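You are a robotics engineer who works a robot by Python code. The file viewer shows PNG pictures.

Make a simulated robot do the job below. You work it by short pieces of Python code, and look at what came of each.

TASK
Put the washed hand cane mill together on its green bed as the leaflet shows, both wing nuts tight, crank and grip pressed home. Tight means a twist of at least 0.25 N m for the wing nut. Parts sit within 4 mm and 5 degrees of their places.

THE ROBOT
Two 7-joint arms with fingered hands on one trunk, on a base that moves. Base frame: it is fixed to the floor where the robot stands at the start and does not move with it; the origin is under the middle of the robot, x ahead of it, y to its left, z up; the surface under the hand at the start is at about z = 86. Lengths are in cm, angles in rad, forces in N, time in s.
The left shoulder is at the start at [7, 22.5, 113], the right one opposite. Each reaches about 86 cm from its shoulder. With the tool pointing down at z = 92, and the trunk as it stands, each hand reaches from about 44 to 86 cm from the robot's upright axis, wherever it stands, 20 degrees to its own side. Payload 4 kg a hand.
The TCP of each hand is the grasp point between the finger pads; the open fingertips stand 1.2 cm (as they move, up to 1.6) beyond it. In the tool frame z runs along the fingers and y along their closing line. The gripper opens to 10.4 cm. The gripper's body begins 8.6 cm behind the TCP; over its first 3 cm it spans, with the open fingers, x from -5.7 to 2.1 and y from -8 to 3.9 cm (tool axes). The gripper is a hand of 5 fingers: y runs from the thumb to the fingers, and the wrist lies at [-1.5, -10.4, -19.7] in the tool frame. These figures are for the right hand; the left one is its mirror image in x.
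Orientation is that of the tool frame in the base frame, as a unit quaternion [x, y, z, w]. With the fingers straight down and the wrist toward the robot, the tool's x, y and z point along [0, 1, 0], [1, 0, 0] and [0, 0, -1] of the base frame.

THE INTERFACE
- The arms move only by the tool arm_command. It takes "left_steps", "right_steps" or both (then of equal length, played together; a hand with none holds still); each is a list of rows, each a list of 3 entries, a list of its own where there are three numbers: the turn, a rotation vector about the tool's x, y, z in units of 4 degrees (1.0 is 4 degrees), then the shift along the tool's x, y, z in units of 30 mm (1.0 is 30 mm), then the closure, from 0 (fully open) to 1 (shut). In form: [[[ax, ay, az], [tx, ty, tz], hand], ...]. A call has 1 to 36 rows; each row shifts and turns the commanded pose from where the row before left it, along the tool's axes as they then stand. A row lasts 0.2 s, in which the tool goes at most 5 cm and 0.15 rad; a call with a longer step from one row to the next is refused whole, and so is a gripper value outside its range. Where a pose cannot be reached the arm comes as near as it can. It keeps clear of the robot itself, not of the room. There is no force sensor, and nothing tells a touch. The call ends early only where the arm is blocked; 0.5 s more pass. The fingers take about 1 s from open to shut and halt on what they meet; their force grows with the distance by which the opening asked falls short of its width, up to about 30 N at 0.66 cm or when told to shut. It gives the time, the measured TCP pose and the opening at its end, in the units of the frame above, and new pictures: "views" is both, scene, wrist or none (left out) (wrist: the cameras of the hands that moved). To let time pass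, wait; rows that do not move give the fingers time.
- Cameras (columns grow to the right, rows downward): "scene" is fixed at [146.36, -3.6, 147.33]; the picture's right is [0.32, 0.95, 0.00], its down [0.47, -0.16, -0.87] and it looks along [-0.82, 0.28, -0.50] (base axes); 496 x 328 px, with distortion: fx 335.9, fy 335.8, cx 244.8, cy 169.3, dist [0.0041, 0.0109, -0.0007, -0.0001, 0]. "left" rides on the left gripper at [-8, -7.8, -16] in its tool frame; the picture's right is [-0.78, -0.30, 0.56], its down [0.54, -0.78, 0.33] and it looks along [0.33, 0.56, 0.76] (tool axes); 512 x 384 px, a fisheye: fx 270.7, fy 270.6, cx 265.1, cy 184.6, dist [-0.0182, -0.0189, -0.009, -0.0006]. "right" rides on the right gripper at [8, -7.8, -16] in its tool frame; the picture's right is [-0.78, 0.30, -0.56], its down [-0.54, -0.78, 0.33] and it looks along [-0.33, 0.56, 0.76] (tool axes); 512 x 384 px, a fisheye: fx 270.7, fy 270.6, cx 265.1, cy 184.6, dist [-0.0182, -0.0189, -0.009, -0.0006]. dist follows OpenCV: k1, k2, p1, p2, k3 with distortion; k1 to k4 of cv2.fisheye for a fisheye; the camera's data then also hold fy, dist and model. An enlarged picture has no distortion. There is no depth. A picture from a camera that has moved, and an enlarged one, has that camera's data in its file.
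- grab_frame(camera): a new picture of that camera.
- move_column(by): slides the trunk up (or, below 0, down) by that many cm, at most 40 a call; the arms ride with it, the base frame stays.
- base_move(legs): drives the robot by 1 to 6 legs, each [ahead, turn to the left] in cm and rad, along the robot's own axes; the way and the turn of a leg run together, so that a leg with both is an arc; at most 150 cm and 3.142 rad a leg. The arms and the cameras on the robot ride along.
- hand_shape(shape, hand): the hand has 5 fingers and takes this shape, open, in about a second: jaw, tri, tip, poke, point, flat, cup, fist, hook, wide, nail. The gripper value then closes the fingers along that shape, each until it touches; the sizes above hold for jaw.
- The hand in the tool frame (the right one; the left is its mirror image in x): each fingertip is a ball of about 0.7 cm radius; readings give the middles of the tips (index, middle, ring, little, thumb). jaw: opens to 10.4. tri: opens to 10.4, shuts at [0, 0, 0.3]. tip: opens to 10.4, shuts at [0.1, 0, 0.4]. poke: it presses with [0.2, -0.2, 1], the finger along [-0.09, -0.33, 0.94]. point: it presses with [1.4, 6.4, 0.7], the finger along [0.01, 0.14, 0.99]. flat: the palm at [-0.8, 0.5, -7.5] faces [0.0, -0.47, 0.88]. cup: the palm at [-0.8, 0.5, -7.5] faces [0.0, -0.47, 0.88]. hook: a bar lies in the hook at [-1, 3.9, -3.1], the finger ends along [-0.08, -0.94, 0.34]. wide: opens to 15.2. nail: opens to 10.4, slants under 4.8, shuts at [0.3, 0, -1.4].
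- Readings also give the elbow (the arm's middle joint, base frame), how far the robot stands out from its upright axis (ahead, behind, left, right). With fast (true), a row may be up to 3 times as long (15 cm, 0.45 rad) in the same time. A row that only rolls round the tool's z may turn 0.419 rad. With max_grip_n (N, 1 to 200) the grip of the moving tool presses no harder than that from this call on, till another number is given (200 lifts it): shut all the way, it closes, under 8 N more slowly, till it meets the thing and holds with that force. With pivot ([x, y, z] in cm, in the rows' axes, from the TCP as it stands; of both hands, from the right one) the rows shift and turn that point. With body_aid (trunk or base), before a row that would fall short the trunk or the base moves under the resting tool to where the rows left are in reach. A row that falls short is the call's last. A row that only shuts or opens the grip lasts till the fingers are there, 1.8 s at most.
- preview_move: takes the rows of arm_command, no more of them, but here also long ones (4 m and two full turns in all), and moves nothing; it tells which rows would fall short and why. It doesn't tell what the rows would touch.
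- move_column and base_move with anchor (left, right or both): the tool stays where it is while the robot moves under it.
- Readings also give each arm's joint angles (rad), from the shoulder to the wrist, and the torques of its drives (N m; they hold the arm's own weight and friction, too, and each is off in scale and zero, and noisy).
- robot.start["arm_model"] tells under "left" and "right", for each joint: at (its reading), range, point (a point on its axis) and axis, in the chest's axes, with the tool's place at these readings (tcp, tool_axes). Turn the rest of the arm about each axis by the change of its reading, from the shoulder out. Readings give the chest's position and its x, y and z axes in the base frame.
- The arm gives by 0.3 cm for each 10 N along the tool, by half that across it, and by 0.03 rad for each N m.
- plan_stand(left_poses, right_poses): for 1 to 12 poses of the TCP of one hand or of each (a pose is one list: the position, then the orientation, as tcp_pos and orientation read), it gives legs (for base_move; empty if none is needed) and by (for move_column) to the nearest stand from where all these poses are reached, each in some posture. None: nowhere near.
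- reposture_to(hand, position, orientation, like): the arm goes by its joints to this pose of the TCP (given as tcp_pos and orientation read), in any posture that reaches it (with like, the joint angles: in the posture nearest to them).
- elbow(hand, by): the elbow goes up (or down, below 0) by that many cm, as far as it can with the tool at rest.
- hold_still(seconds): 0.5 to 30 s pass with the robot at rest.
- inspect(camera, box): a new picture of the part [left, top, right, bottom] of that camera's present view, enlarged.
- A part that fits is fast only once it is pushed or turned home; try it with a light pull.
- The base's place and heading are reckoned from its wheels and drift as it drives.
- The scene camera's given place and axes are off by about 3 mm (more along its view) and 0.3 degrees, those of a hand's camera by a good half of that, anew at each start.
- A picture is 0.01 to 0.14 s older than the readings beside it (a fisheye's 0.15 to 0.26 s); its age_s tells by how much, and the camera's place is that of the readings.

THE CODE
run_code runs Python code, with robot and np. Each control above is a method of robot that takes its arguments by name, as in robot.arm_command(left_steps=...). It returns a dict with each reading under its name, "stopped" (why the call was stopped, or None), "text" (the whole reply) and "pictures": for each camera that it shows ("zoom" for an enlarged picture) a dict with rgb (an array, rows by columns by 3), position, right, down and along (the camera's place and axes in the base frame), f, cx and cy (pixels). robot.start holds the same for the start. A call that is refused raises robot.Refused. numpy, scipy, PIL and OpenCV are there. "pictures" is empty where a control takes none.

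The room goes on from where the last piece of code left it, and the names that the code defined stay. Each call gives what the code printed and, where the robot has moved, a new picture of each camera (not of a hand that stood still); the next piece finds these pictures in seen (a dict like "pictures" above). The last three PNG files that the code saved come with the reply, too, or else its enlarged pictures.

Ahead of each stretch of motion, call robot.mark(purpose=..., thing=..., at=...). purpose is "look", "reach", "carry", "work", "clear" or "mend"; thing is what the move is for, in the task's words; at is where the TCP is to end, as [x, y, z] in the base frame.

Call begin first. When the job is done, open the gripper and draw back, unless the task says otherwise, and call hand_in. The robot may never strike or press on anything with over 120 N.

Request:
begin()

```text
The code runs in /workdir/runs/start0.
clock: 0.0
left_tcp_pos: [41.2, 45.37, 118.24]
left_orientation: [0.707, 0.707, 0.0, 0.0]
left_grip_width: 10.35
left_shape: jaw
left_fingertips: [[-0.66, 5.75, 0.32], [1.06, 5.93, 0.33], [2.79, 5.98, 0.03], [4.25, 5.68, -1.89], [-0.08, -5.92, 0.13]]
left_joint angles: [0.166, 1.707, 0.56, 1.833, 1.709, -1.613, 0.333]
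left_joint torques: [5.69, 14.84, 7.0, -2.02, -0.36, 0.8, -0.05]
left_elbow: [7.7, 54.92, 118.57]
right_tcp_pos: [61.27, -2.9, 123.57]
right_orientation: [0.707, 0.707, -0.002, 0.0]
right_grip_width: 10.35
right_shape: jaw
right_fingertips: [[0.54, 5.81, 0.37], [-1.11, 5.88, 0.45], [-2.76, 5.83, 0.08], [-4.31, 5.75, -1.87], [-0.06, -5.96, 0.2]]
right_joint angles: [1.972, 0.18, -1.194, 1.126, -1.936, 1.756, -2.276]
right_joint torques: [18.27, 0.18, 3.15, 2.09, -0.58, -0.51, -0.09]
right_elbow: [37.07, -26.34, 126.38]
trunk travel left (down, up): [-62.5, 31.5]
robot x, y, heading: [-0.08, -0.09, 0.008]
stands out: [68.9, 27.0, 61.7, 34.4]
chest position: [0.13, 0.01, 113.03]
chest axes: [[1.0, 0.0, -0.0002], [0.0, 1.0, -0.0002], [0.0002, 0.0002, 1.0]]
at 0 s; pictures: scene, right, left
```

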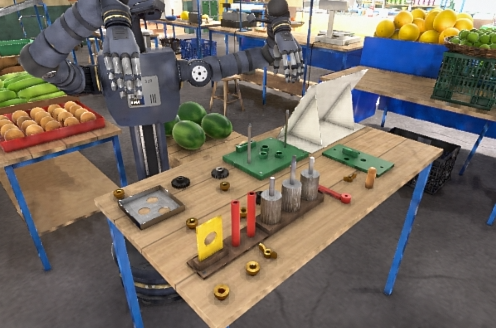

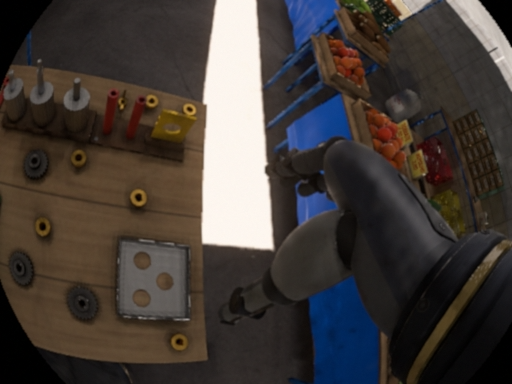

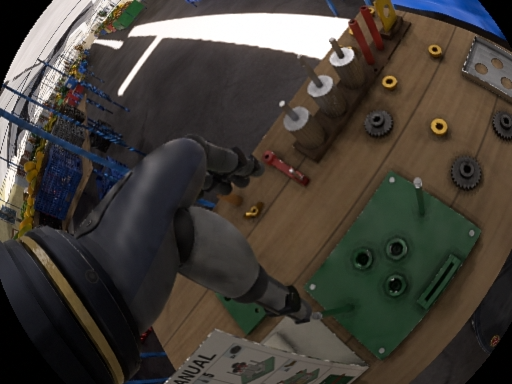

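```python
print(robot.start.keys())
for k,v in robot.start.items():
    if k not in('pictures','text'): print(k, v)
for c,p in robot.start['pictures'].items():
    print(c,{k:(v if k!='rgb' else v.shape) for k,v in p.items()})
r=robot.inspect(camera='scene',box=[90,100,270,260])
r=robot.inspect(camera='scene',box=[210,60,440,220])
r=robot.inspect(camera='scene',box=[170,150,350,310])
```

```text
dict_keys(['stopped', 'text', 'clock', 'left_tcp_pos', 'left_orientation', 'left_grip_width', 'left_shape', 'left_fingertips', 'left_joint angles', 'left_joint torques', 'left_elbow', 'right_tcp_pos', 'right_orientation', 'right_grip_width', 'right_shape', 'right_fingertips', 'right_joint angles', 'right_joint torques', 'right_elbow', 'trunk travel left (down, up)', 'robot x, y, heading', 'stands out', 'chest position', 'chest axes', 'pictures', 'arm_model'])
stopped None
clock 0.0
left_tcp_pos [41.2, 45.37, 118.24]
left_orientation [0.707, 0.707, 0.0, 0.0]
left_grip_width 10.35
left_shape jaw
left_fingertips [[-0.66, 5.75, 0.32], [1.06, 5.93, 0.33], [2.79, 5.98, 0.03], [4.25, 5.68, -1.89], [-0.08, -5.92, 0.13]]
left_joint angles [0.166, 1.707, 0.56, 1.833, 1.709, -1.613, 0.333]
left_joint torques [5.69, 14.84, 7.0, -2.02, -0.36, 0.8, -0.05]
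left_elbow [7.7, 54.92, 118.57]
right_tcp_pos [61.27, -2.9, 123.57]
right_orientation [0.707, 0.707, -0.002, 0.0]
right_grip_width 10.35
right_shape jaw
right_fingertips [[0.54, 5.81, 0.37], [-1.11, 5.88, 0.45], [-2.76, 5.83, 0.08], [-4.31, 5.75, -1.87], [-0.06, -5.96, 0.2]]
right_joint angles [1.972, 0.18, -1.194, 1.126, -1.936, 1.756, -2.276]
right_joint torques [18.27, 0.18, 3.15, 2.09, -0.58, -0.51, -0.09]
right_elbow [37.07, -26.34, 126.38]
trunk travel left (down, up) [-62.5, 31.5]
robot x, y, heading [-0.08, -0.09, 0.008]
stands out [68.9, 27.0, 61.7, 34.4]
chest position [0.13, 0.01, 113.03]
chest axes [[1.0, 0.0, -0.0002], [0.0, 1.0, -0.0002], [0.0002, 0.0002, 1.0]]
arm_model {'left': {'at': [0.16598, 1.70763, 0.55973, 1.83329, 1.70798, -1.61216, 0.33283], 'range': [[-1.15192, 2.96706], [-0.40143, 2.56563], [-2.56563, 2.56563], [0.03491, 2.51327], [-2.86234, 2.86234], [-2.00713, 2.00713], [-3.00197, 3.00197]], 'point': [[6.98, 15.48, 0.01], [6.98, 22.48, 0.01], [6.76, 32.29, 1.35], [7.73, 55.02, 5.78], [15.31, 53.65, 12.34], [30.67, 46.76, 25.02], [33.99, 46.76, 20.63]], 'axis': [[0.0, -1.0, -0.0002], [0.9862, 0.0, 0.1654], [0.0226, -0.9906, -0.1347], [0.6625, 0.1157, -0.74], [-0.7289, 0.3271, -0.6014], [-0.2615, -0.9449, -0.197], [-0.6021, 0.0001, 0.7985]], 'slides': [False, False, False, False, False, False, False], 'tcp': [41.12, 45.26, 5.3], 'tool_axes': [[0.0006, 1.0, 0.0003], [1.0, -0.0006, 0.0003], [0.0003, 0.0003, -1.0]]}, 'right': {'at': [1.97257, 0.17977, -1.19328, 1.12626, -1.93487, 1.75667, -2.27521], 'range': [[-1.15192, 2.96706], [-0.40143, 2.56563], [-2.56563, 2.56563], [0.03491, 2.51327], [-2.86234, 2.86234], [-2.00713, 2.00713], [-3.00197, 3.00197]], 'point': [[6.98, -15.52, 0.0], [6.98, -22.52, 0.0], [15.94, -24.29, 3.81], [36.88, -26.6, 13.51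], [42.45, -20.28, 19.12], [50.82, -4.5, 30.31], [54.13, -4.49, 25.91]], 'axis': [[0.0, -1.0, -0.0002], [0.3912, 0.0002, -0.9203], [0.9055, -0.1789, 0.3849], [-0.4243, -0.3628, 0.8297], [0.3973, 0.7487, 0.5306], [-0.6092, 0.6476, -0.4577], [0.6011, 0.0006, -0.7992]], 'slides': [False, False, False, False, False, False, False], 'tcp': [61.25, -2.98, 10.58], 'tool_axes': [[-0.0004, 1.0, 0.0005], [1.0, 0.0004, -0.0009], [-0.0009, 0.0005, -1.0]]}}
scene {'position': array([146.36,  -3.6 , 147.33]), 'right': array([0.3175, 0.9483, 0.    ]), 'down': array([ 0.4706, -0.1576, -0.8681]), 'along': array([-0.8232,  0.2756, -0.4963]), 'f': 335.9, 'cx': 244.8, 'cy': 169.3, 'fy': 335.8, 'dist': array([ 0.0041,  0.0109, -0.0007, -0.0001,  0.    ]), 'model': 'radial', 'age_s': 0.017, 'rgb': (328, 496, 3)}
right {'position': array([ 53.57,   5.07, 139.45]), 'right': array([ 0.2966, -0.7759,  0.5568]), 'down': array([-0.7776, -0.5347, -0.3309]), 'along': array([ 0.5544, -0.3349, -0.7619]), 'f': 270.7, 'cx': 265.1, 'cy': 184.6, 'fy': 270.6, 'dist': array([-0.0182, -0.0189, -0.009 , -0.0006]), 'model': 'fisheye', 'age_s': 0.223, 'rgb': (384, 512, 3)}
left {'position': array([ 33.55,  37.46, 134.27]), 'right': array([-0.2972, -0.7753, -0.5573]), 'down': array([-0.7755,  0.5365, -0.3328]), 'along': array([ 0.557 ,  0.3333, -0.7607]), 'f': 270.7, 'cx': 265.1, 'cy': 184.6, 'fy': 270.6, 'dist': array([-0.0182, -0.0189, -0.009 , -0.0006]), 'model': 'fisheye', 'age_s': 0.239, 'rgb': (384, 512, 3)}
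at 0 s; pictures: 002_zoom.png, 003_zoom.png, 004_zoom.png
```

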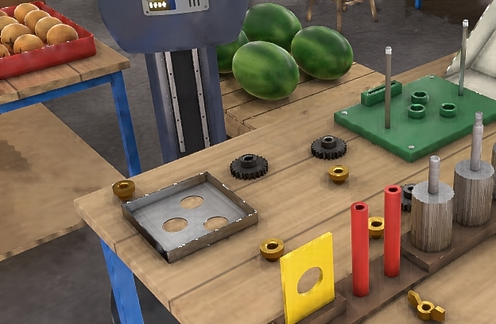

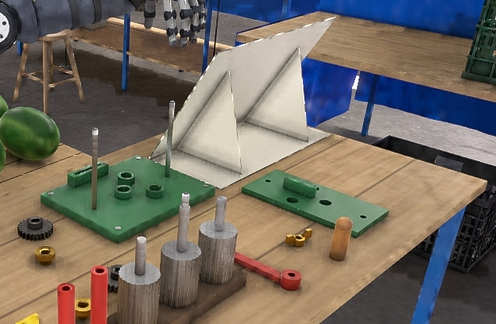

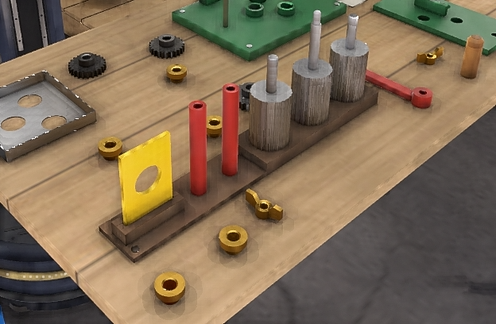

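```python
r=robot.inspect(camera='left',box=[160,290,380,384])
r=robot.inspect(camera='left',box=[290,150,500,370])
r=robot.inspect(camera='left',box=[210,0,460,230])
```

```text
at 0 s; pictures: 005_zoom.png, 006_zoom.png, 007_zoom.png
```

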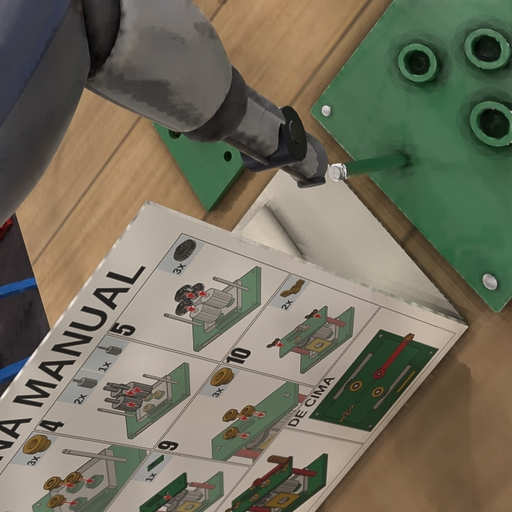

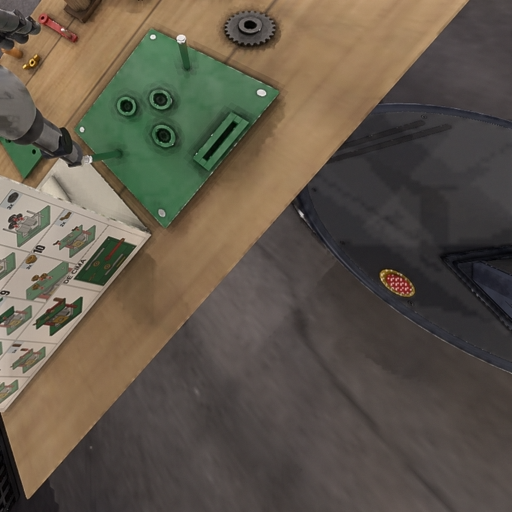

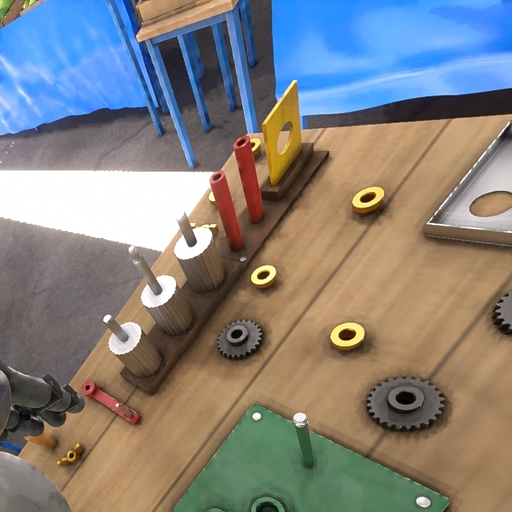

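```python
for box in ([100,300,330,384],[130,340,330,384],[60,320,300,384]):
    try:
        r=robot.inspect(camera='left',box=box)
        print({k:(v if k!='rgb' else v.shape) for k,v in r['pictures']['zoom'].items()})
    except robot.Refused as e: print(e)
```

```text
{'position': array([ 33.55,  37.46, 134.27]), 'right': array([-0.2972, -0.7753, -0.5573]), 'down': array([-0.7755,  0.5365, -0.3328]), 'along': array([ 0.557 ,  0.3333, -0.7607]), 'f': 389.3, 'cx': 389.9, 'cy': -70.0, 'age_s': 0.239, 'rgb': (512, 512, 3)}
{'position': array([ 33.55,  37.46, 134.27]), 'right': array([-0.2972, -0.7753, -0.5573]), 'down': array([-0.7755,  0.5365, -0.3328]), 'along': array([ 0.557 ,  0.3333, -0.7607]), 'f': 486.2, 'cx': 359.6, 'cy': -170.0, 'age_s': 0.239, 'rgb': (512, 512, 3)}
{'position': array([ 33.55,  37.46, 134.27]), 'right': array([-0.2972, -0.7753, -0.5573]), 'down': array([-0.7755,  0.5365, -0.3328]), 'along': array([ 0.557 ,  0.3333, -0.7607]), 'f': 221.7, 'cx': 475.3, 'cy': 36.3, 'age_s': 0.239, 'rgb': (512, 512, 3)}
at 0 s; pictures: 008_zoom.png, 009_zoom.png, 010_zoom.png
```

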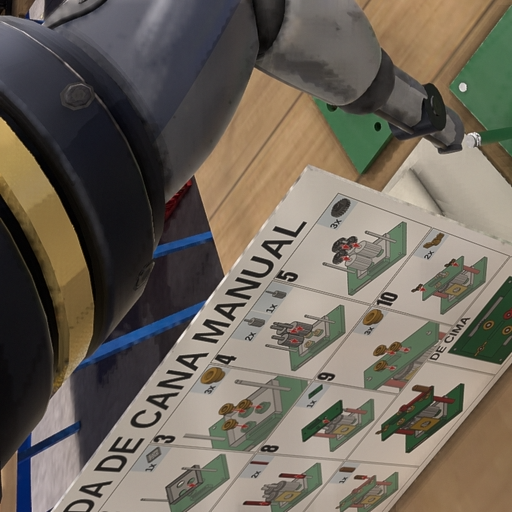

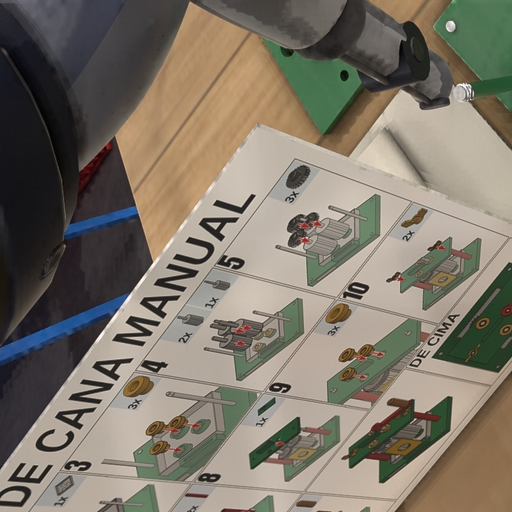

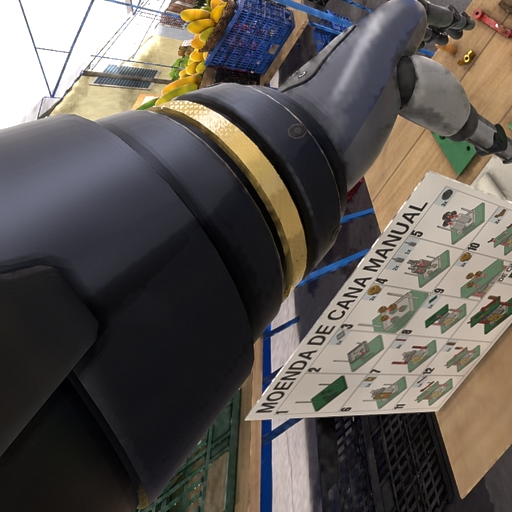

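```python
import cv2
from PIL import Image
def save(a,n): Image.fromarray(np.ascontiguousarray(a)).save(n)
def ray(p,u,v):
    m=p.get('model')
    fx=p['f']; fy=p.get('fy',fx)
    if m=='fisheye':
        K=np.array([[fx,0,p['cx']],[0,fy,p['cy']],[0,0,1.]])
        x,y=cv2.fisheye.undistortPoints(np.array([[[u,v]]],float),K,np.array(p['dist'],float))[0,0]
    elif m=='radial':
        K=np.array([[fx,0,p['cx']],[0,fy,p['cy']],[0,0,1.]])
        x,y=cv2.undistortPoints(np.array([[[u,v]]],float),K,np.array(p['dist'],float))[0,0]
    else:
        x=(u-p['cx'])/fx; y=(v-p['cy'])/fy
    d=np.array(p['along'])+x*np.array(p['right'])+y*np.array(p['down'])
    return np.array(p['position'],float),d/np.linalg.norm(d)
def onz(p,u,v,z):
    o,d=ray(p,u,v); return o+d*(z-o[2])/d[2]
def proj(p,P):
    P=np.atleast_2d(np.array(P,float))-np.array(p['position'])
    c=np.stack([P@np.array(p['right']),P@np.array(p['down']),P@np.array(p['along'])],-1)
    x=c[:,0]/c[:,2]; y=c[:,1]/c[:,2]
    m=p.get('model'); fx=p['f']; fy=p.get('fy',fx)
    if m=='fisheye':
        rr=np.hypot(c[:,0],c[:,1]); th=np.arctan2(rr,c[:,2]); k=p['dist']
        td=th*(1+k[0]*th**2+k[1]*th**4+k[2]*th**6+k[3]*th**8)
        x=c[:,0]/np.maximum(rr,1e-9)*td; y=c[:,1]/np.maximum(rr,1e-9)*td
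    elif m=='radial':
        k1,k2,p1,p2,k3=p['dist']; r2=x*x+y*y; s=1+k1*r2+k2*r2**2+k3*r2**3
        x,y=x*s+2*p1*x*y+p2*(r2+2*x*x), y*s+p1*(r2+2*y*y)+2*p2*x*y
    return np.stack([p['cx']+fx*x,p['cy']+fy*y],-1)
def tri(*obs):
    A=np.zeros((3,3));b=np.zeros(3);R=[]
    for p,u,v in obs:
        o,d=ray(p,u,v);M=np.eye(3)-np.outer(d,d);A+=M;b+=M@o;R.append((o,M))
    X=np.linalg.solve(A,b)
    return X,[round(float(np.linalg.norm(M@(X-o))),2) for o,M in R]
zw=robot.inspect(camera='left',box=[60,320,300,384])['pictures']['zoom']
zs=robot.inspect(camera='scene',box=[210,60,440,220])['pictures']['zoom']
# leaflet corners
print(tri((zw,430,171),(zs,237,44)))
print(tri((zw,246,420),(zs,336,16)))
print(onz(zw,437,411,86))
za=robot.inspect(camera='left',box=[290,150,500,370])['pictures']['zoom']
print(onz(za,151,233,86))
```

```text
(array([ 37.79718249,  60.4566265 , 112.73099958]), [1.66, 1.66])
(array([ 19.86169023,  96.54739889, 112.40852007]), [0.09, 0.09])
[ 5.9174463  91.51708659 86.        ]
[23.73098806 52.45954156 86.        ]
at 0 s; pictures: 011_zoom.png, 012_zoom.png, 013_zoom.png
```

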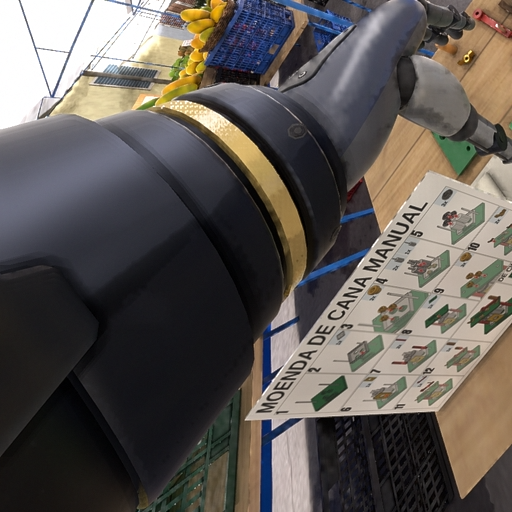

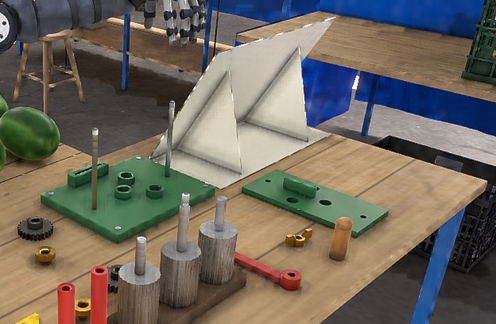

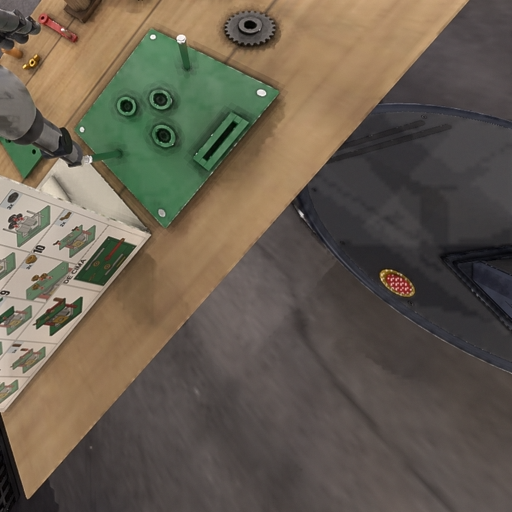

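```python
TL=np.array([19.86,96.55,112.4]);BL=np.array([5.92,91.52,86]);BR=np.array([23.73,52.46,86]);TR=TL+BR-BL
def planeview(ps,O,U,V,W,H):
    uu,vv=np.meshgrid((np.arange(W)+.5)/W,(np.arange(H)+.5)/H)
    P=O+uu[...,None]*U+vv[...,None]*V
    out=np.zeros((H,W,3),np.uint8)
    for p in sorted(ps,key=lambda p:p['f']):
        q=proj(p,P.reshape(-1,3)).reshape(H,W,2).astype(np.float32)
        h,w=p['rgb'].shape[:2]
        ok=(q[...,0]>1)&(q[...,0]<w-2)&(q[...,1]>1)&(q[...,1]<h-2)
        im=cv2.remap(p['rgb'],q[...,0],q[...,1],cv2.INTER_CUBIC)
        out[ok]=im[ok]
    return out
zz=[]
for box in ([60,320,300,384],[130,340,330,384],[100,370,300,384],[160,370,330,384],[200,360,320,384],[240,330,330,384],[280,340,360,384],[200,340,280,384],[80,378,260,384],[260,370,400,384],[40,380,200,384]):
    try:
        z=robot.inspect(camera='left',box=box)['pictures']['zoom']; zz.append(z); print(box,z['f'],z['cx'],z['cy'])
    except robot.Refused as e: print(box,e)
im=planeview(zz,TL,TR-TL,BL-TL,1500,1050)
save(im,'leaf.png')
```

```text
[60, 320, 300, 384] 221.7 475.3 36.3
[130, 340, 330, 384] 486.2 359.6 -170.0
[100, 370, 300, 384] 438.7 439.5 -194.4
[160, 370, 330, 384] 602.1 323.2 -303.1
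[200, 360, 320, 384] 887.8 278.7 -513.5
[240, 330, 330, 384] 1188.2 139.7 -674.4
[280, 340, 360, 384] 1237.1 -77.7 -769.2
[200, 340, 280, 384] 1334.0 418.9 -823.3
[80, 378, 260, 384] 420.5 521.7 -212.4
[260, 370, 400, 384] 671.4 15.9 -390.8
[40, 380, 200, 384] 279.2 598.5 -86.9
at 0 s; pictures: leaf.png
```

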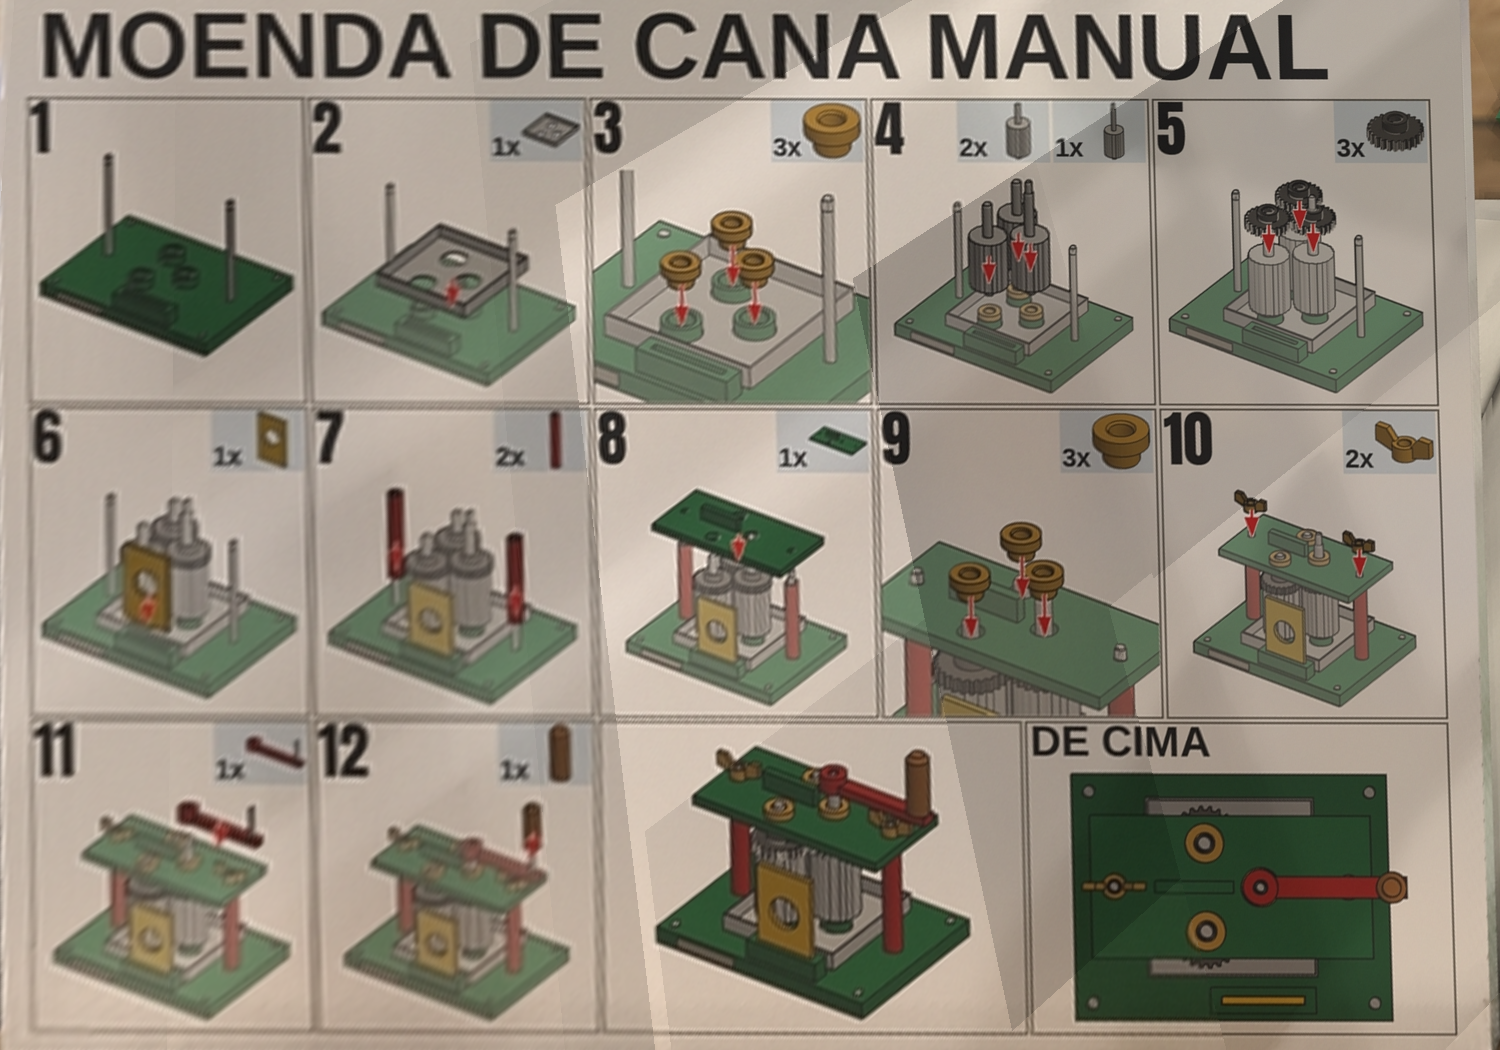

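```python
import time
def zoom(cam,box): return robot.inspect(camera=cam,box=[int(round(b)) for b in box])['pictures']['zoom']
def topview(ps,x0,x1,y0,y1,z,s=10,grid=5):
    # up = +x, left = +y
    W=int((y1-y0)*s);H=int((x1-x0)*s)
    im=planeview(ps,np.array([x1,y1,z]),np.array([0,y0-y1,0]),np.array([x0-x1,0,0]),W,H).copy()
    if grid:
        for x in np.arange(np.ceil(x0/grid)*grid,x1,grid):
            v=int((x1-x)*s); cv2.line(im,(0,v),(12,v),(255,255,255),1); cv2.putText(im,'%g'%x,(14,v+4),0,.4,(255,255,255),1)
            for y in np.arange(np.ceil(y0/grid)*grid,y1,grid):
                cv2.circle(im,(int((y1-y)*s),v),1,(0,255,255),-1)
        for y in np.arange(np.ceil(y0/grid)*grid,y1,grid):
            u=int((y1-y)*s); cv2.line(im,(u,0),(u,12),(255,255,255),1); cv2.putText(im,'%g'%y,(u-8,24),0,.4,(255,255,255),1)
    return im
Z0={'left':[],'right':[],'scene':[]}
for x in range(180,500,60):
    for y in range(0,340,60):
        try: Z0['left'].append(zoom('left',[x,y,min(x+90,512),min(y+90,384)]))
        except robot.Refused as e: print(e)
for x in range(0,200,60):
    for y in range(50,340,60):
        try: Z0['right'].append(zoom('right',[x,y,min(x+90,512),min(y+90,384)]))
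        except robot.Refused as e: print(e)
for x in range(90,420,70):
    for y in range(100,300,45):
        try: Z0['scene'].append(zoom('scene',[x,y,x+90,min(y+60,328)]))
        except robot.Refused as e: print(e)
for c in Z0: save(topview(Z0[c],15,90,-25,90,86,13),'top_%s.png'%c)
```

```text
at 0 s; pictures: top_left.png, top_right.png, top_scene.png
```

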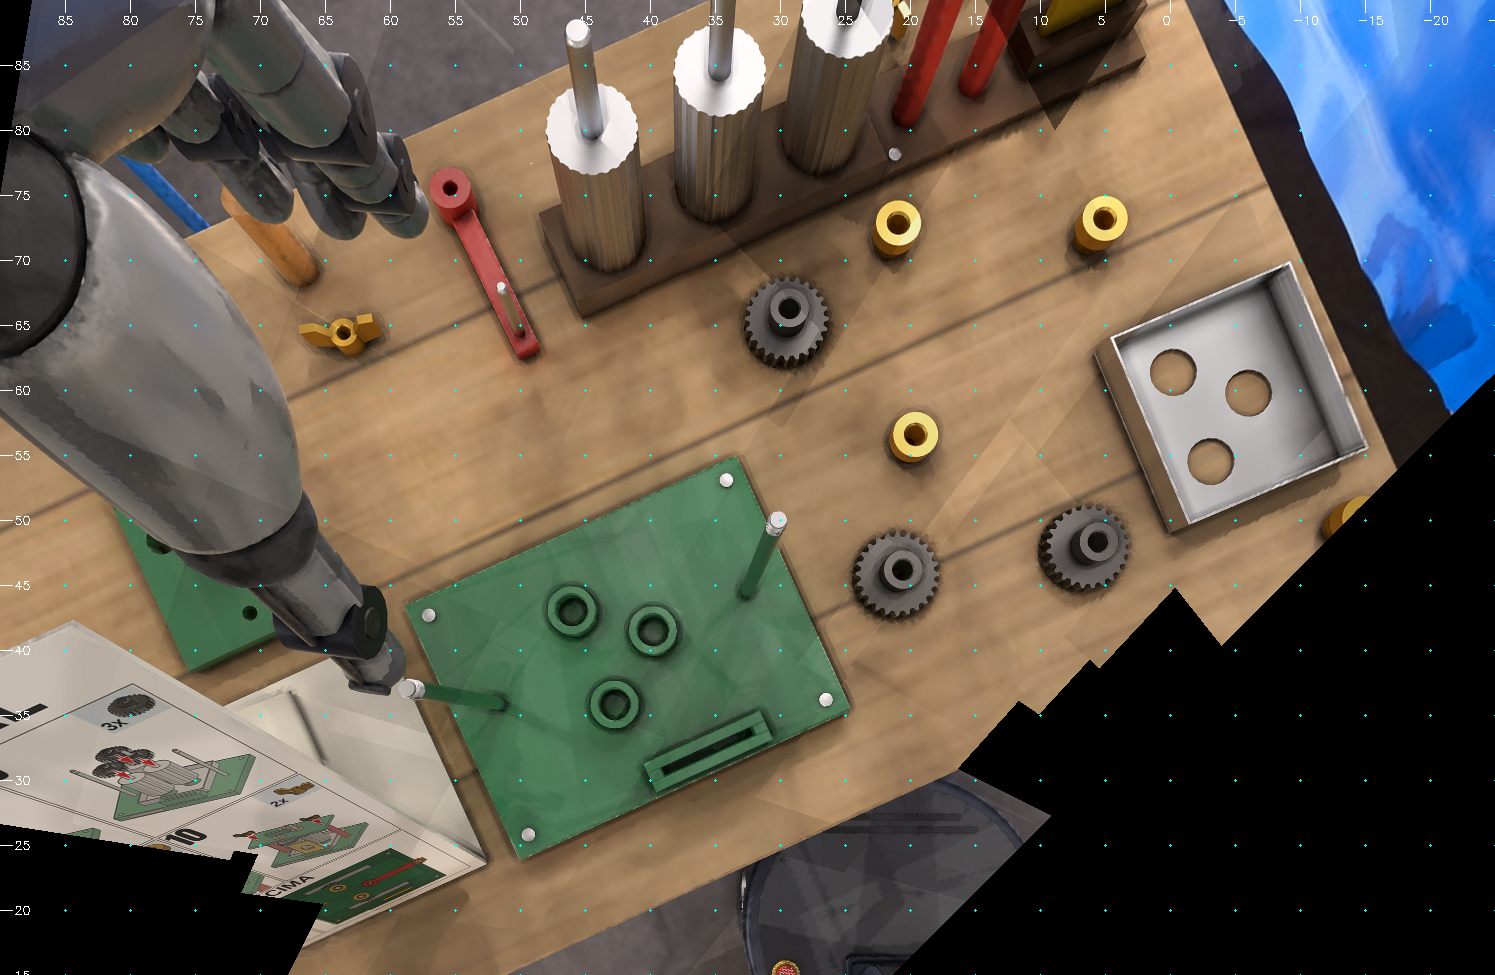

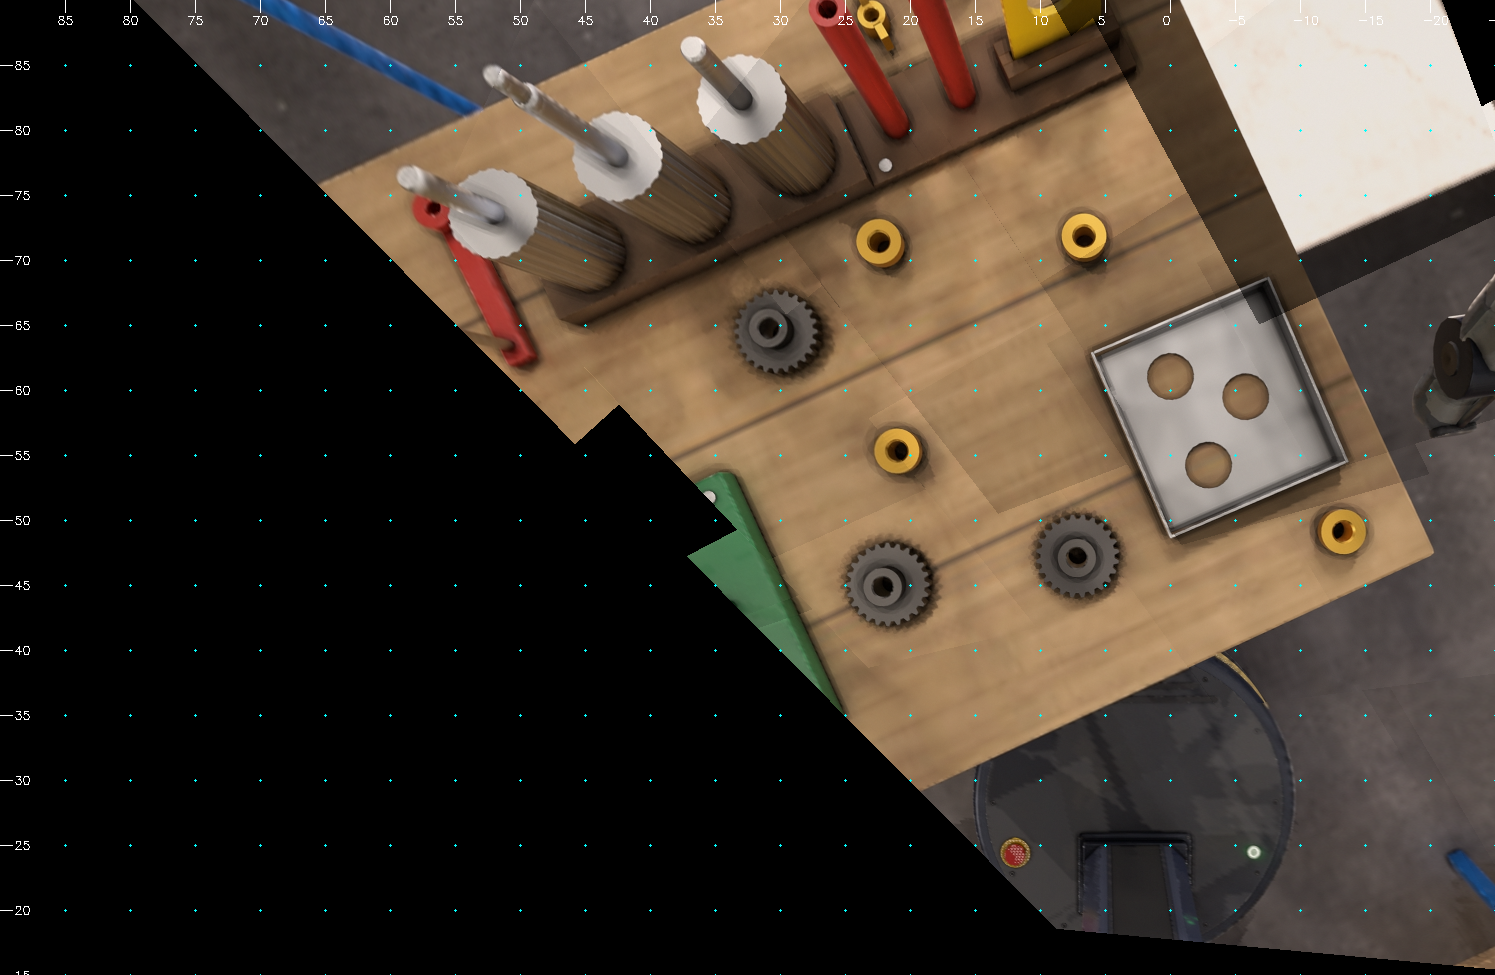

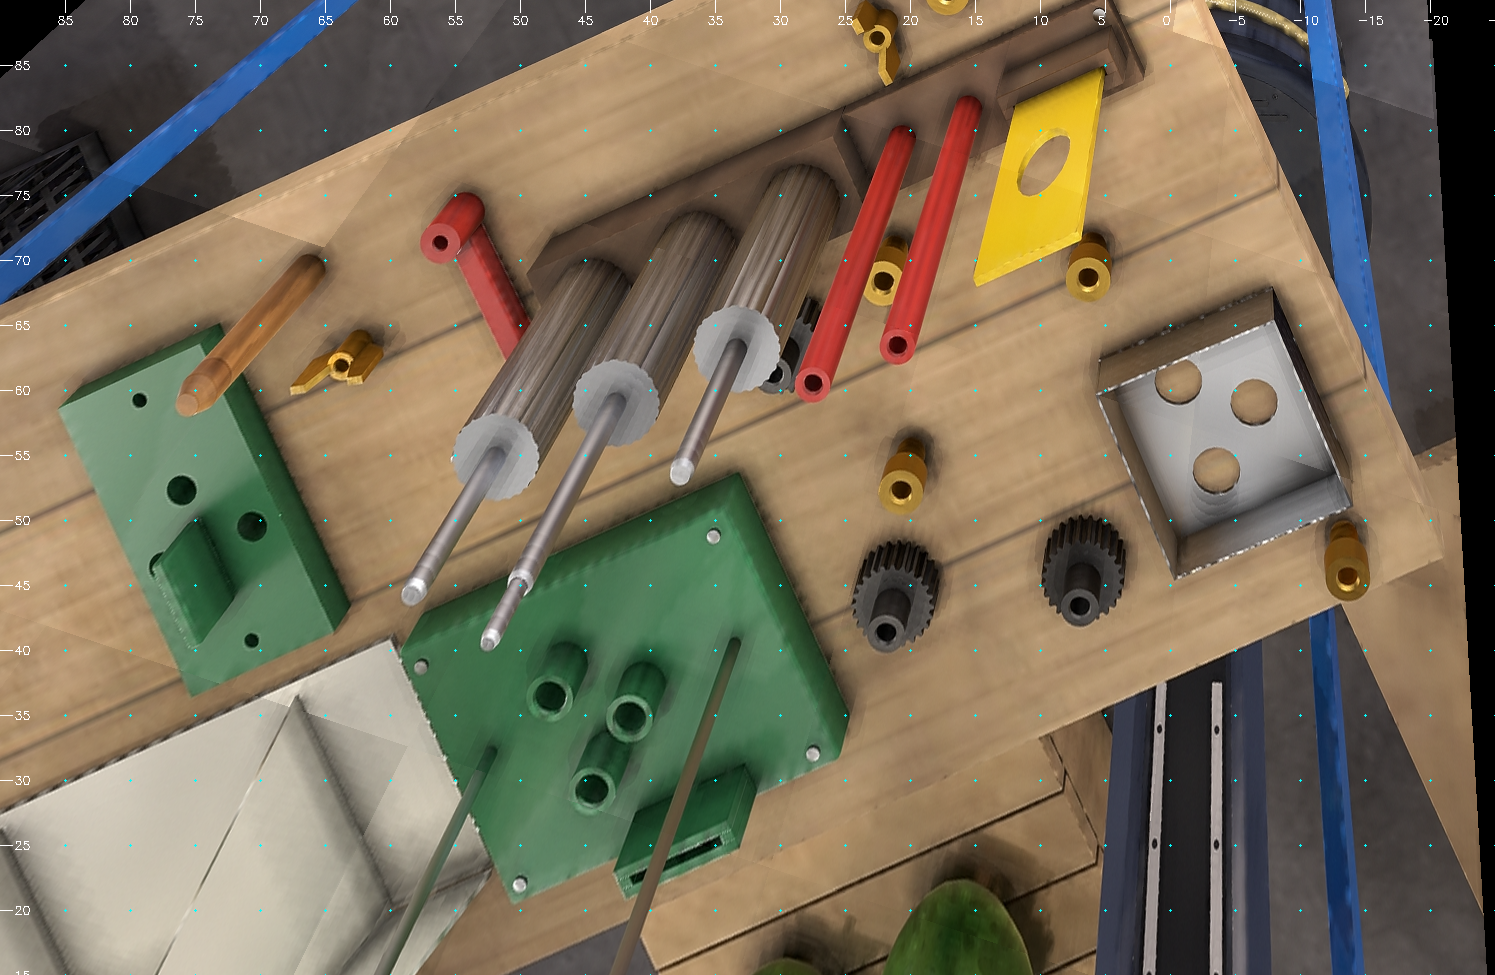

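```python
CUR={c:robot.start['pictures'][c] for c in ('left','right','scene')}
def zat(cam,P,half=None,base=None):
    p=base or CUR[cam]
    u,v=proj(p,P)[0]; h,w=p['rgb'].shape[:2]
    if half is None: half=42
    hv=half if cam!='scene' else half*328/496
    l=np.clip(u-half,0,w-2*half); t=np.clip(v-hv,0,h-2*hv)
    return zoom(cam,[l,t,l+2*half,t+2*hv])
def crop(p,P,rad,out=300):
    # crop about 3D point P, radius in cm, straightened (virtual camera looking at P, up = z)
    P=np.array(P,float); a=P-p['position']; a/=np.linalg.norm(a)
    up=np.array([0,0,1.]) if abs(a[2])<0.97 else np.array([1.,0,0])
    r=np.cross(a,up); r/=np.linalg.norm(r); d=np.cross(a,r)
    return planeview([p],P-rad*r-rad*d,2*rad*r,2*rad*d,out,out)
def sheet(ims,n,cols=4):
    while len(ims)%cols: ims=ims+[np.zeros_like(ims[0])]
    save(np.vstack([np.hstack(ims[i:i+cols]) for i in range(0,len(ims),cols)]),n)
L=[('right',(47.3,7.1,88),4),('right',(44.8,21.4,88),4),('left',(44.8,21.4,88),4),('right',(55.2,20.6,87),3),
('left',(73,54,88),3),('left',(68,52,88),8),('left',(63,62,87),4),('right',(88,22,87),4),
('right',(72,35,104),5),('scene',(72,35,104),5),('scene',(73,54,88),6),('scene',(88,22,87),4),
('left',(44,32.6,102),3),('scene',(44,32.6,102),3),('left',(35.8,50.4,102),3),('left',(39.5,42,89),7)]
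sheet([crop(zat(c,P,30),P,r,350) for c,P,r in L],'d.png')
```

```text
at 0 s; pictures: d.png
```

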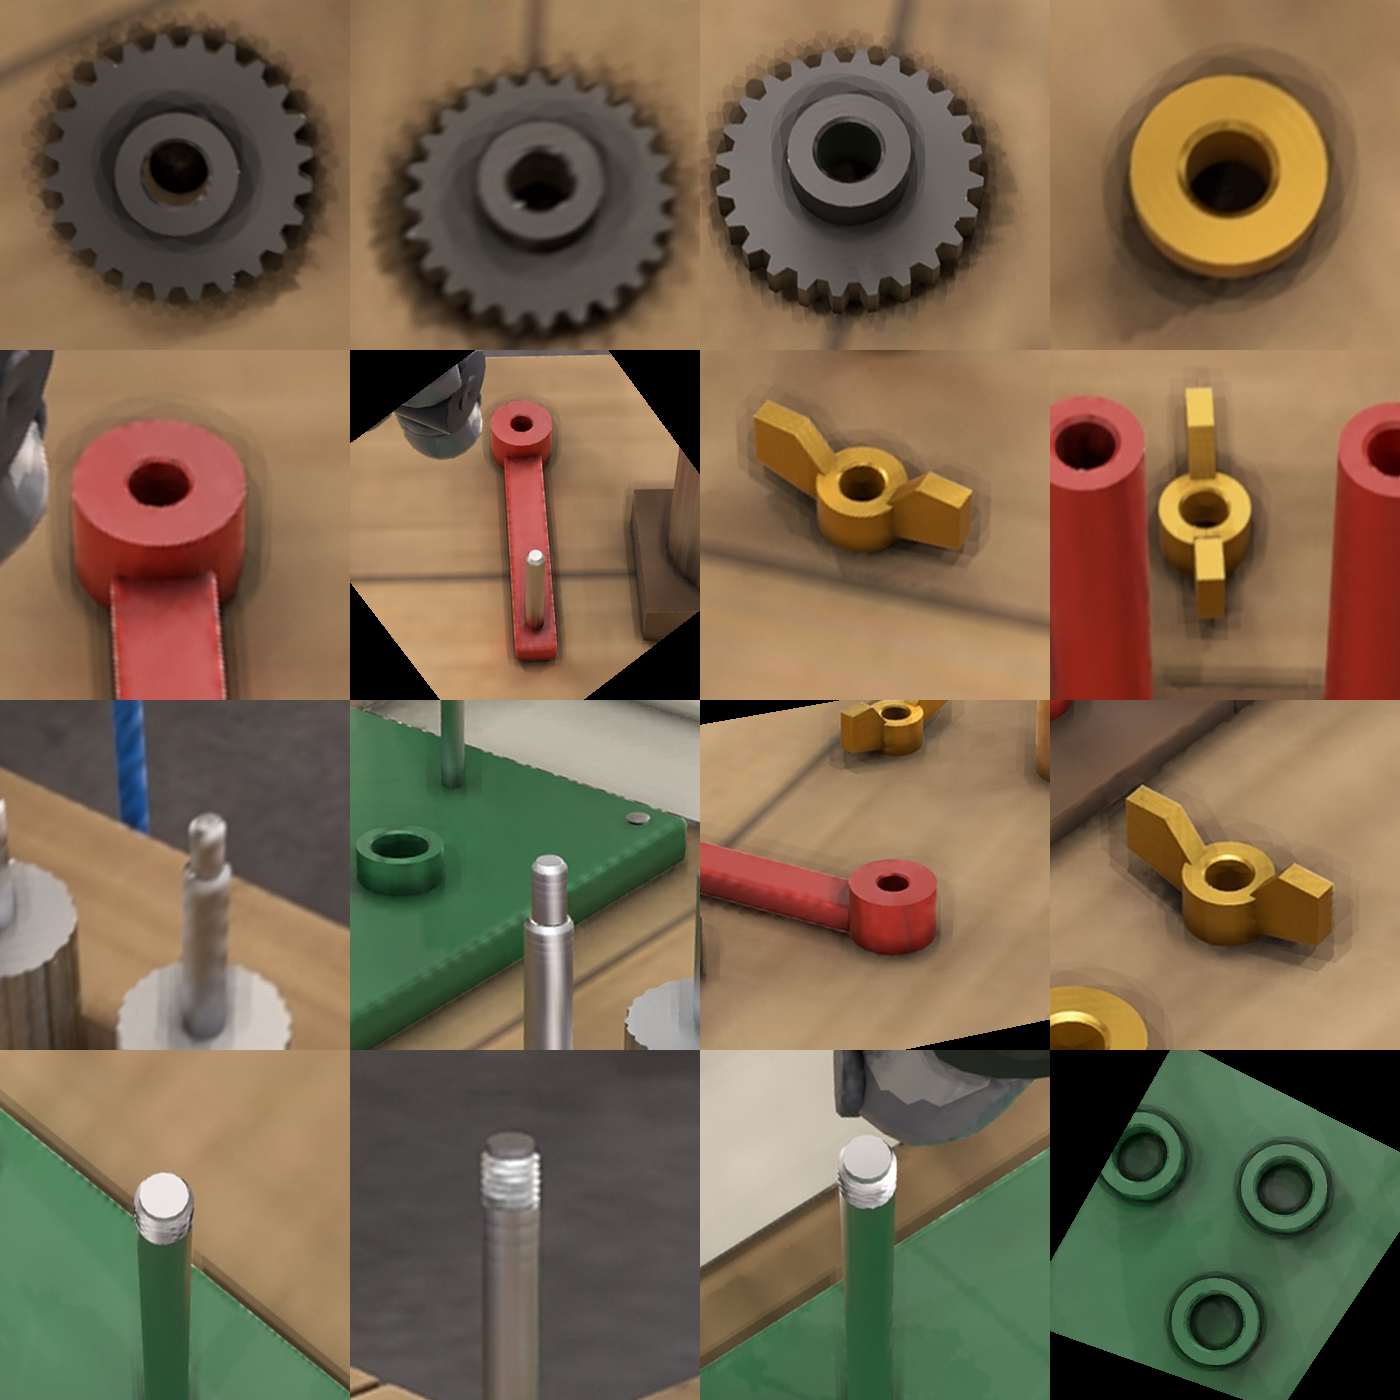

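```python
from scipy.optimize import least_squares
from scipy.spatial.transform import Rotation as Rot
from scipy.ndimage import map_coordinates, gaussian_filter
np.set_printoptions(precision=3,suppress=True,linewidth=160)
F={'b1':dict(left=(915,434),right=(897,451),scene=(901,490)),'b2':dict(left=(898,223),right=(879,242),scene=(883,281)),
'b3':dict(left=(1104,218),right=(1083,236),scene=(1088,277)),'b4':dict(right=(1342,531),scene=(1347,576)),
'g1':dict(left=(902,570),right=(883,586),scene=(886,632)),'g2':dict(left=(1098,542),right=(1076,557),scene=(1080,606)),'g3':dict(left=(789,309),right=(768,328),scene=(775,373)),
'tF':dict(left=(1173,372),right=(1170,376),scene=(1178,381)),'tD':dict(left=(1248,393),right=(1245,396),scene=(1254,402)),'tN':dict(left=(1210,461),right=(1208,465),scene=(1216,470)),
'BF':dict(left=(572,610),scene=(550,695)),'BD':dict(left=(653,630),scene=(630,717)),'BN':dict(left=(614,704),scene=(592,790)),
's1':dict(left=(428,615),scene=(421,666)),'s2':dict(left=(726,480),scene=(713,536),right=(709,497)),'s3':dict(left=(826,700),scene=(812,753)),'s4':dict(left=(528,834),scene=(520,884)),
'r1':dict(left=(591,128),right=(492,213),scene=(496,456)),'r2':dict(left=(719,70),right=(617,156),scene=(616,402)),'r3':dict(right=(741,99),scene=(737,349)),
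'h1':dict(left=(577,31),right=(407,177),scene=(412,595)),'h2':dict(right=(492,73),scene=(490,641)),'h3':dict(right=(692,47),scene=(682,472)),
'u1':dict(right=(826,9),scene=(813,383)),'ck':dict(left=(450,188),right=(433,208),scene=(440,242)),
'n1':dict(left=(343,332),scene=(341,365)),'n2':dict(right=(872,14),scene=(877,37)),'pL':dict(left=(249,612),scene=(251,640)),'sr':dict(left=(894,154),right=(885,165))}
X0={}
for k,o in F.items():
    obs=[]
    for c,(u,v) in o.items():
        q=proj(CUR[c],[90-v/13,90-u/13,86])[0]; obs.append((CUR[c],q[0],q[1]))
    X0[k],e=tri(*obs); print(k,X0[k],e)
```

```text
b1 [55.405 20.221 88.069] [0.27, 0.23, 0.33]
b2 [70.879 21.548 88.063] [0.26, 0.25, 0.31]
b3 [71.305  6.367 88.055] [0.23, 0.3, 0.39]
b4 [ 49.27  -12.926  88.033] [0.37, 0.37]
g1 [45.396 21.207 88.323] [0.26, 0.15, 0.33]
g2 [47.487  6.896 88.352] [0.21, 0.24, 0.4]
g3 [64.396 29.545 88.359] [0.27, 0.26, 0.41]
tF [61.135 -0.238 86.208] [0.21, 0.27, 0.41]
tD [59.577 -6.032 86.179] [0.2, 0.29, 0.44]
tN [54.325 -3.146 86.173] [0.24, 0.26, 0.42]
BF [42.356 45.211 89.26 ] [0.22, 0.22]
BD [40.901 39.366 89.309] [0.26, 0.26]
BN [35.598 42.143 89.319] [0.27, 0.27]
s1 [42.209 55.954 88.033] [0.29, 0.29]
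s2 [52.    34.135 88.131] [0.26, 0.28, 0.19]
s3 [35.969 26.703 88.003] [0.22, 0.22]
s4 [26.079 48.578 88.019] [0.32, 0.32]
r1 [69.918 42.939 96.277] [0.24, 0.22, 0.28]
r2 [73.449 35.208 96.269] [0.22, 0.2, 0.26]
r3 [76.831 27.435 96.18 ] [0.22, 0.22]
h1 [ 69.859  42.91  101.592] [0.2, 0.18, 0.24]
h2 [ 73.336  35.158 105.052] [0.16, 0.16]
h3 [ 76.853  27.414 101.42 ] [0.18, 0.18]
u1 [79.923 20.649 99.932] [0.22, 0.22]
ck [73.477 54.591 87.976] [0.26, 0.3, 0.27]
n1 [63.531 62.699 87.256] [0.22, 0.22]
n2 [88.138 22.32  87.087] [0.23, 0.23]
pL [42.597 69.679 87.194] [0.29, 0.29]
sr [76.861 21.608 87.248] [0.12, 0.12]
at 0 s; pictures: none, as the robot has not moved
```

```python
CAL={c:np.zeros(6) for c in ('left','right','scene')}
_insp=robot.inspect
def zoom(cam,box):
    p=dict(_insp(camera=cam,box=[int(round(b)) for b in box])['pictures']['zoom']); p['cam']=cam; return p
for c in CUR: CUR[c]=dict(CUR[c]); CUR[c]['cam']=c
for c in Z0:
    for p in Z0[c]: p['cam']=c
def camR(p):
    M=np.stack([p['right'],p['down'],p['along']],1); U,S,Vt=np.linalg.svd(M); return U@Vt
def fix(p,cal=None):
    cal=CAL[p['cam']] if cal is None else cal
    M=camR(p); M2=M@Rot.from_rotvec(cal[:3]).as_matrix()
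    q=dict(p); q['position']=np.array(p['position'])+M@cal[3:]; q['right'],q['down'],q['along']=M2.T; return q
def rays(p,uv):
    uv=np.atleast_2d(uv); x=(uv[:,0]-p['cx'])/p['f']; y=(uv[:,1]-p['cy'])/p['f']
    return np.array(p['along'])+x[:,None]*np.array(p['right'])+y[:,None]*np.array(p['down'])
def circ(C,r,a,R=None):
    P=np.stack([r*np.cos(a),r*np.sin(a),0*a],1)
    if R is not None: P=P@R.T
    return np.array(C)+P
def edges(p,C,r,w=0.2,n=72,a=None,R=None,thr=3,pol=0):
    # edge pixels near the projected circle; p is a corrected pinhole picture
    if a is None: a=np.arange(n)*2*np.pi/n
    q=proj(p,circ(C,r,a,R)); t=proj(p,circ(C,r,a+.01,R))-q; t/=np.linalg.norm(t,axis=1)[:,None]
    nn=np.stack([t[:,1],-t[:,0]],1); o=proj(p,circ(C,r+.01,a,R))-q; nn*=np.sign((nn*o).sum(1))[:,None]
    return edge_search(p,q,nn,w*p['f']/np.dot(np.array(C)-p['position'],p['along']),thr,pol)
def edge_search(p,q,nn,wp,thr=3,pol=0):
    if 'sm' not in p: p['sm']=gaussian_filter(np.sqrt(p['rgb'].astype(float)*255),(1,1,0))
    s=np.arange(-wp-1,wp+1.01,.5); H,W=p['rgb'].shape[:2]; out=[]
    for q0,n0 in zip(q,nn):
        pts=q0+s[:,None]*n0
        if pts.min()<1 or pts[:,0].max()>W-2 or pts[:,1].max()>H-2: continue
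        v=np.stack([map_coordinates(p['sm'][...,k],[pts[:,1],pts[:,0]],order=1) for k in range(3)],1)
        gv=np.gradient(v,axis=0)*2; g=np.linalg.norm(gv,axis=1)
        if pol: g=g*(np.sign(gv.sum(1))==pol)
        gw=g*(1-.4*(s/(wp+1))**2); i=np.argmax(gw[1:-1])+1
        if g[i]<thr or g[i]<g[i-1] or g[i]<g[i+1]: continue
        dd=g[i-1]-2*g[i]+g[i+1]; off=.5*(g[i-1]-g[i+1])/dd if dd<0 else 0
        out.append(q0+(s[i]+off*.5)*n0)
    return np.array(out).reshape(-1,2)
def cres(p,uv,C,r,R=None):
    # distance (cm, across the ray) of edge rays from the circle
    d=rays(p,uv); o=p['position']-np.array(C)
    if R is not None: d=d@R; o=o@R
    P=o+d*(-o[2]/d[:,2])[:,None]; rr=np.hypot(P[:,0],P[:,1]); e=P/rr[:,None]
    dn=d/np.linalg.norm(d,axis=1)[:,None]; tt=np.stack([-e[:,1],e[:,0],0*rr],1)
    m=np.cross(dn,tt); m/=np.linalg.norm(m,axis=1)[:,None]
    return (rr-r)*np.abs((m*e).sum(1))
def draw(p,shapes,pts=None):
    im=p['rgb'].copy()
    for P in shapes:
        for u,v in proj(p,P):
            if 0<=u<im.shape[1]-1 and 0<=v<im.shape[0]-1: im[int(round(v)),int(round(u))]=(0,255,255)
    if pts is not None:
        for u,v in pts: im[int(round(v)),int(round(u))]=(255,0,255)
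    q=dict(p); q['rgb']=im; return q
# coarse bundle from the hand-read points
keys=list(F); cams=['left','right','scene']
def prior(c,v): return np.r_[v[:3]/np.radians(.2 if c=='scene' else .12),v[3:]/(np.array([.2,.2,.4]) if c=='scene' else .12)]
def res(x):
    r=[]; P={}
    for i,c in enumerate(cams): r+=list(prior(c,x[6*i:6*i+6])); P[c]=fix(CUR[c],x[6*i:6*i+6])
    for j,k in enumerate(keys):
        for c,(u,v) in F[k].items():
            q=QQ[k,c]; r+=list((proj(P[c],x[18+3*j:21+3*j])[0]-q)/(.3 if c!='scene' else .15))
    return np.array(r)
QQ={(k,c):proj(CUR[c],[90-v/13,90-u/13,86])[0] for k in F for c,(u,v) in F[k].items()}
s=least_squares(res,np.r_[np.zeros(18),np.concatenate([X0[k] for k in keys])],loss='soft_l1')
for i,c in enumerate(cams): CAL[c]=s.x[6*i:6*i+6]; print(c,np.degrees(CAL[c][:3]),CAL[c][3:])
X={k:s.x[18+3*j:21+3*j] for j,k in enumerate(keys)}
print(np.sqrt(np.mean(s.fun**2)))
for k in keys: print(k,X[k])
```

```text
left [-0.065  0.029 -0.067] [ 0.032  0.064 -0.014]
right [-0.024  0.133  0.167] [ 0.082 -0.068  0.011]
scene [ 0.034  0.213 -0.232] [0.052 0.033 0.472]
0.43815797841321336
b1 [55.516 20.378 88.029]
b2 [71.009 21.684 88.056]
b3 [71.392  6.51  88.06 ]
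b4 [ 49.438 -12.605  88.039]
g1 [45.476 21.392 88.277]
g2 [47.564  7.087 88.322]
g3 [64.539 29.684 88.319]
tF [61.207 -0.05  86.224]
tD [59.636 -5.826 86.21 ]
tN [54.391 -2.941 86.185]
BF [42.331 45.437 89.24 ]
BD [40.885 39.598 89.296]
BN [35.579 42.377 89.299]
s1 [42.167 56.202 87.999]
s2 [52.114 34.303 88.081]
s3 [35.985 26.958 88.024]
s4 [26.04  48.831 87.979]
r1 [70.095 43.048 96.243]
r2 [73.617 35.314 96.251]
r3 [77.115 27.529 96.307]
h1 [ 70.049  43.018 101.551]
h2 [ 73.642  35.227 105.141]
h3 [ 77.144  27.506 101.519]
u1 [ 80.2    20.75  100.036]
ck [73.646 54.723 87.987]
n1 [63.484 62.936 87.271]
n2 [88.374 22.43  87.335]
pL [42.531 69.955 87.156]
sr [77.212 21.564 86.865]
at 0 s; pictures: none, as the robot has not moved
```

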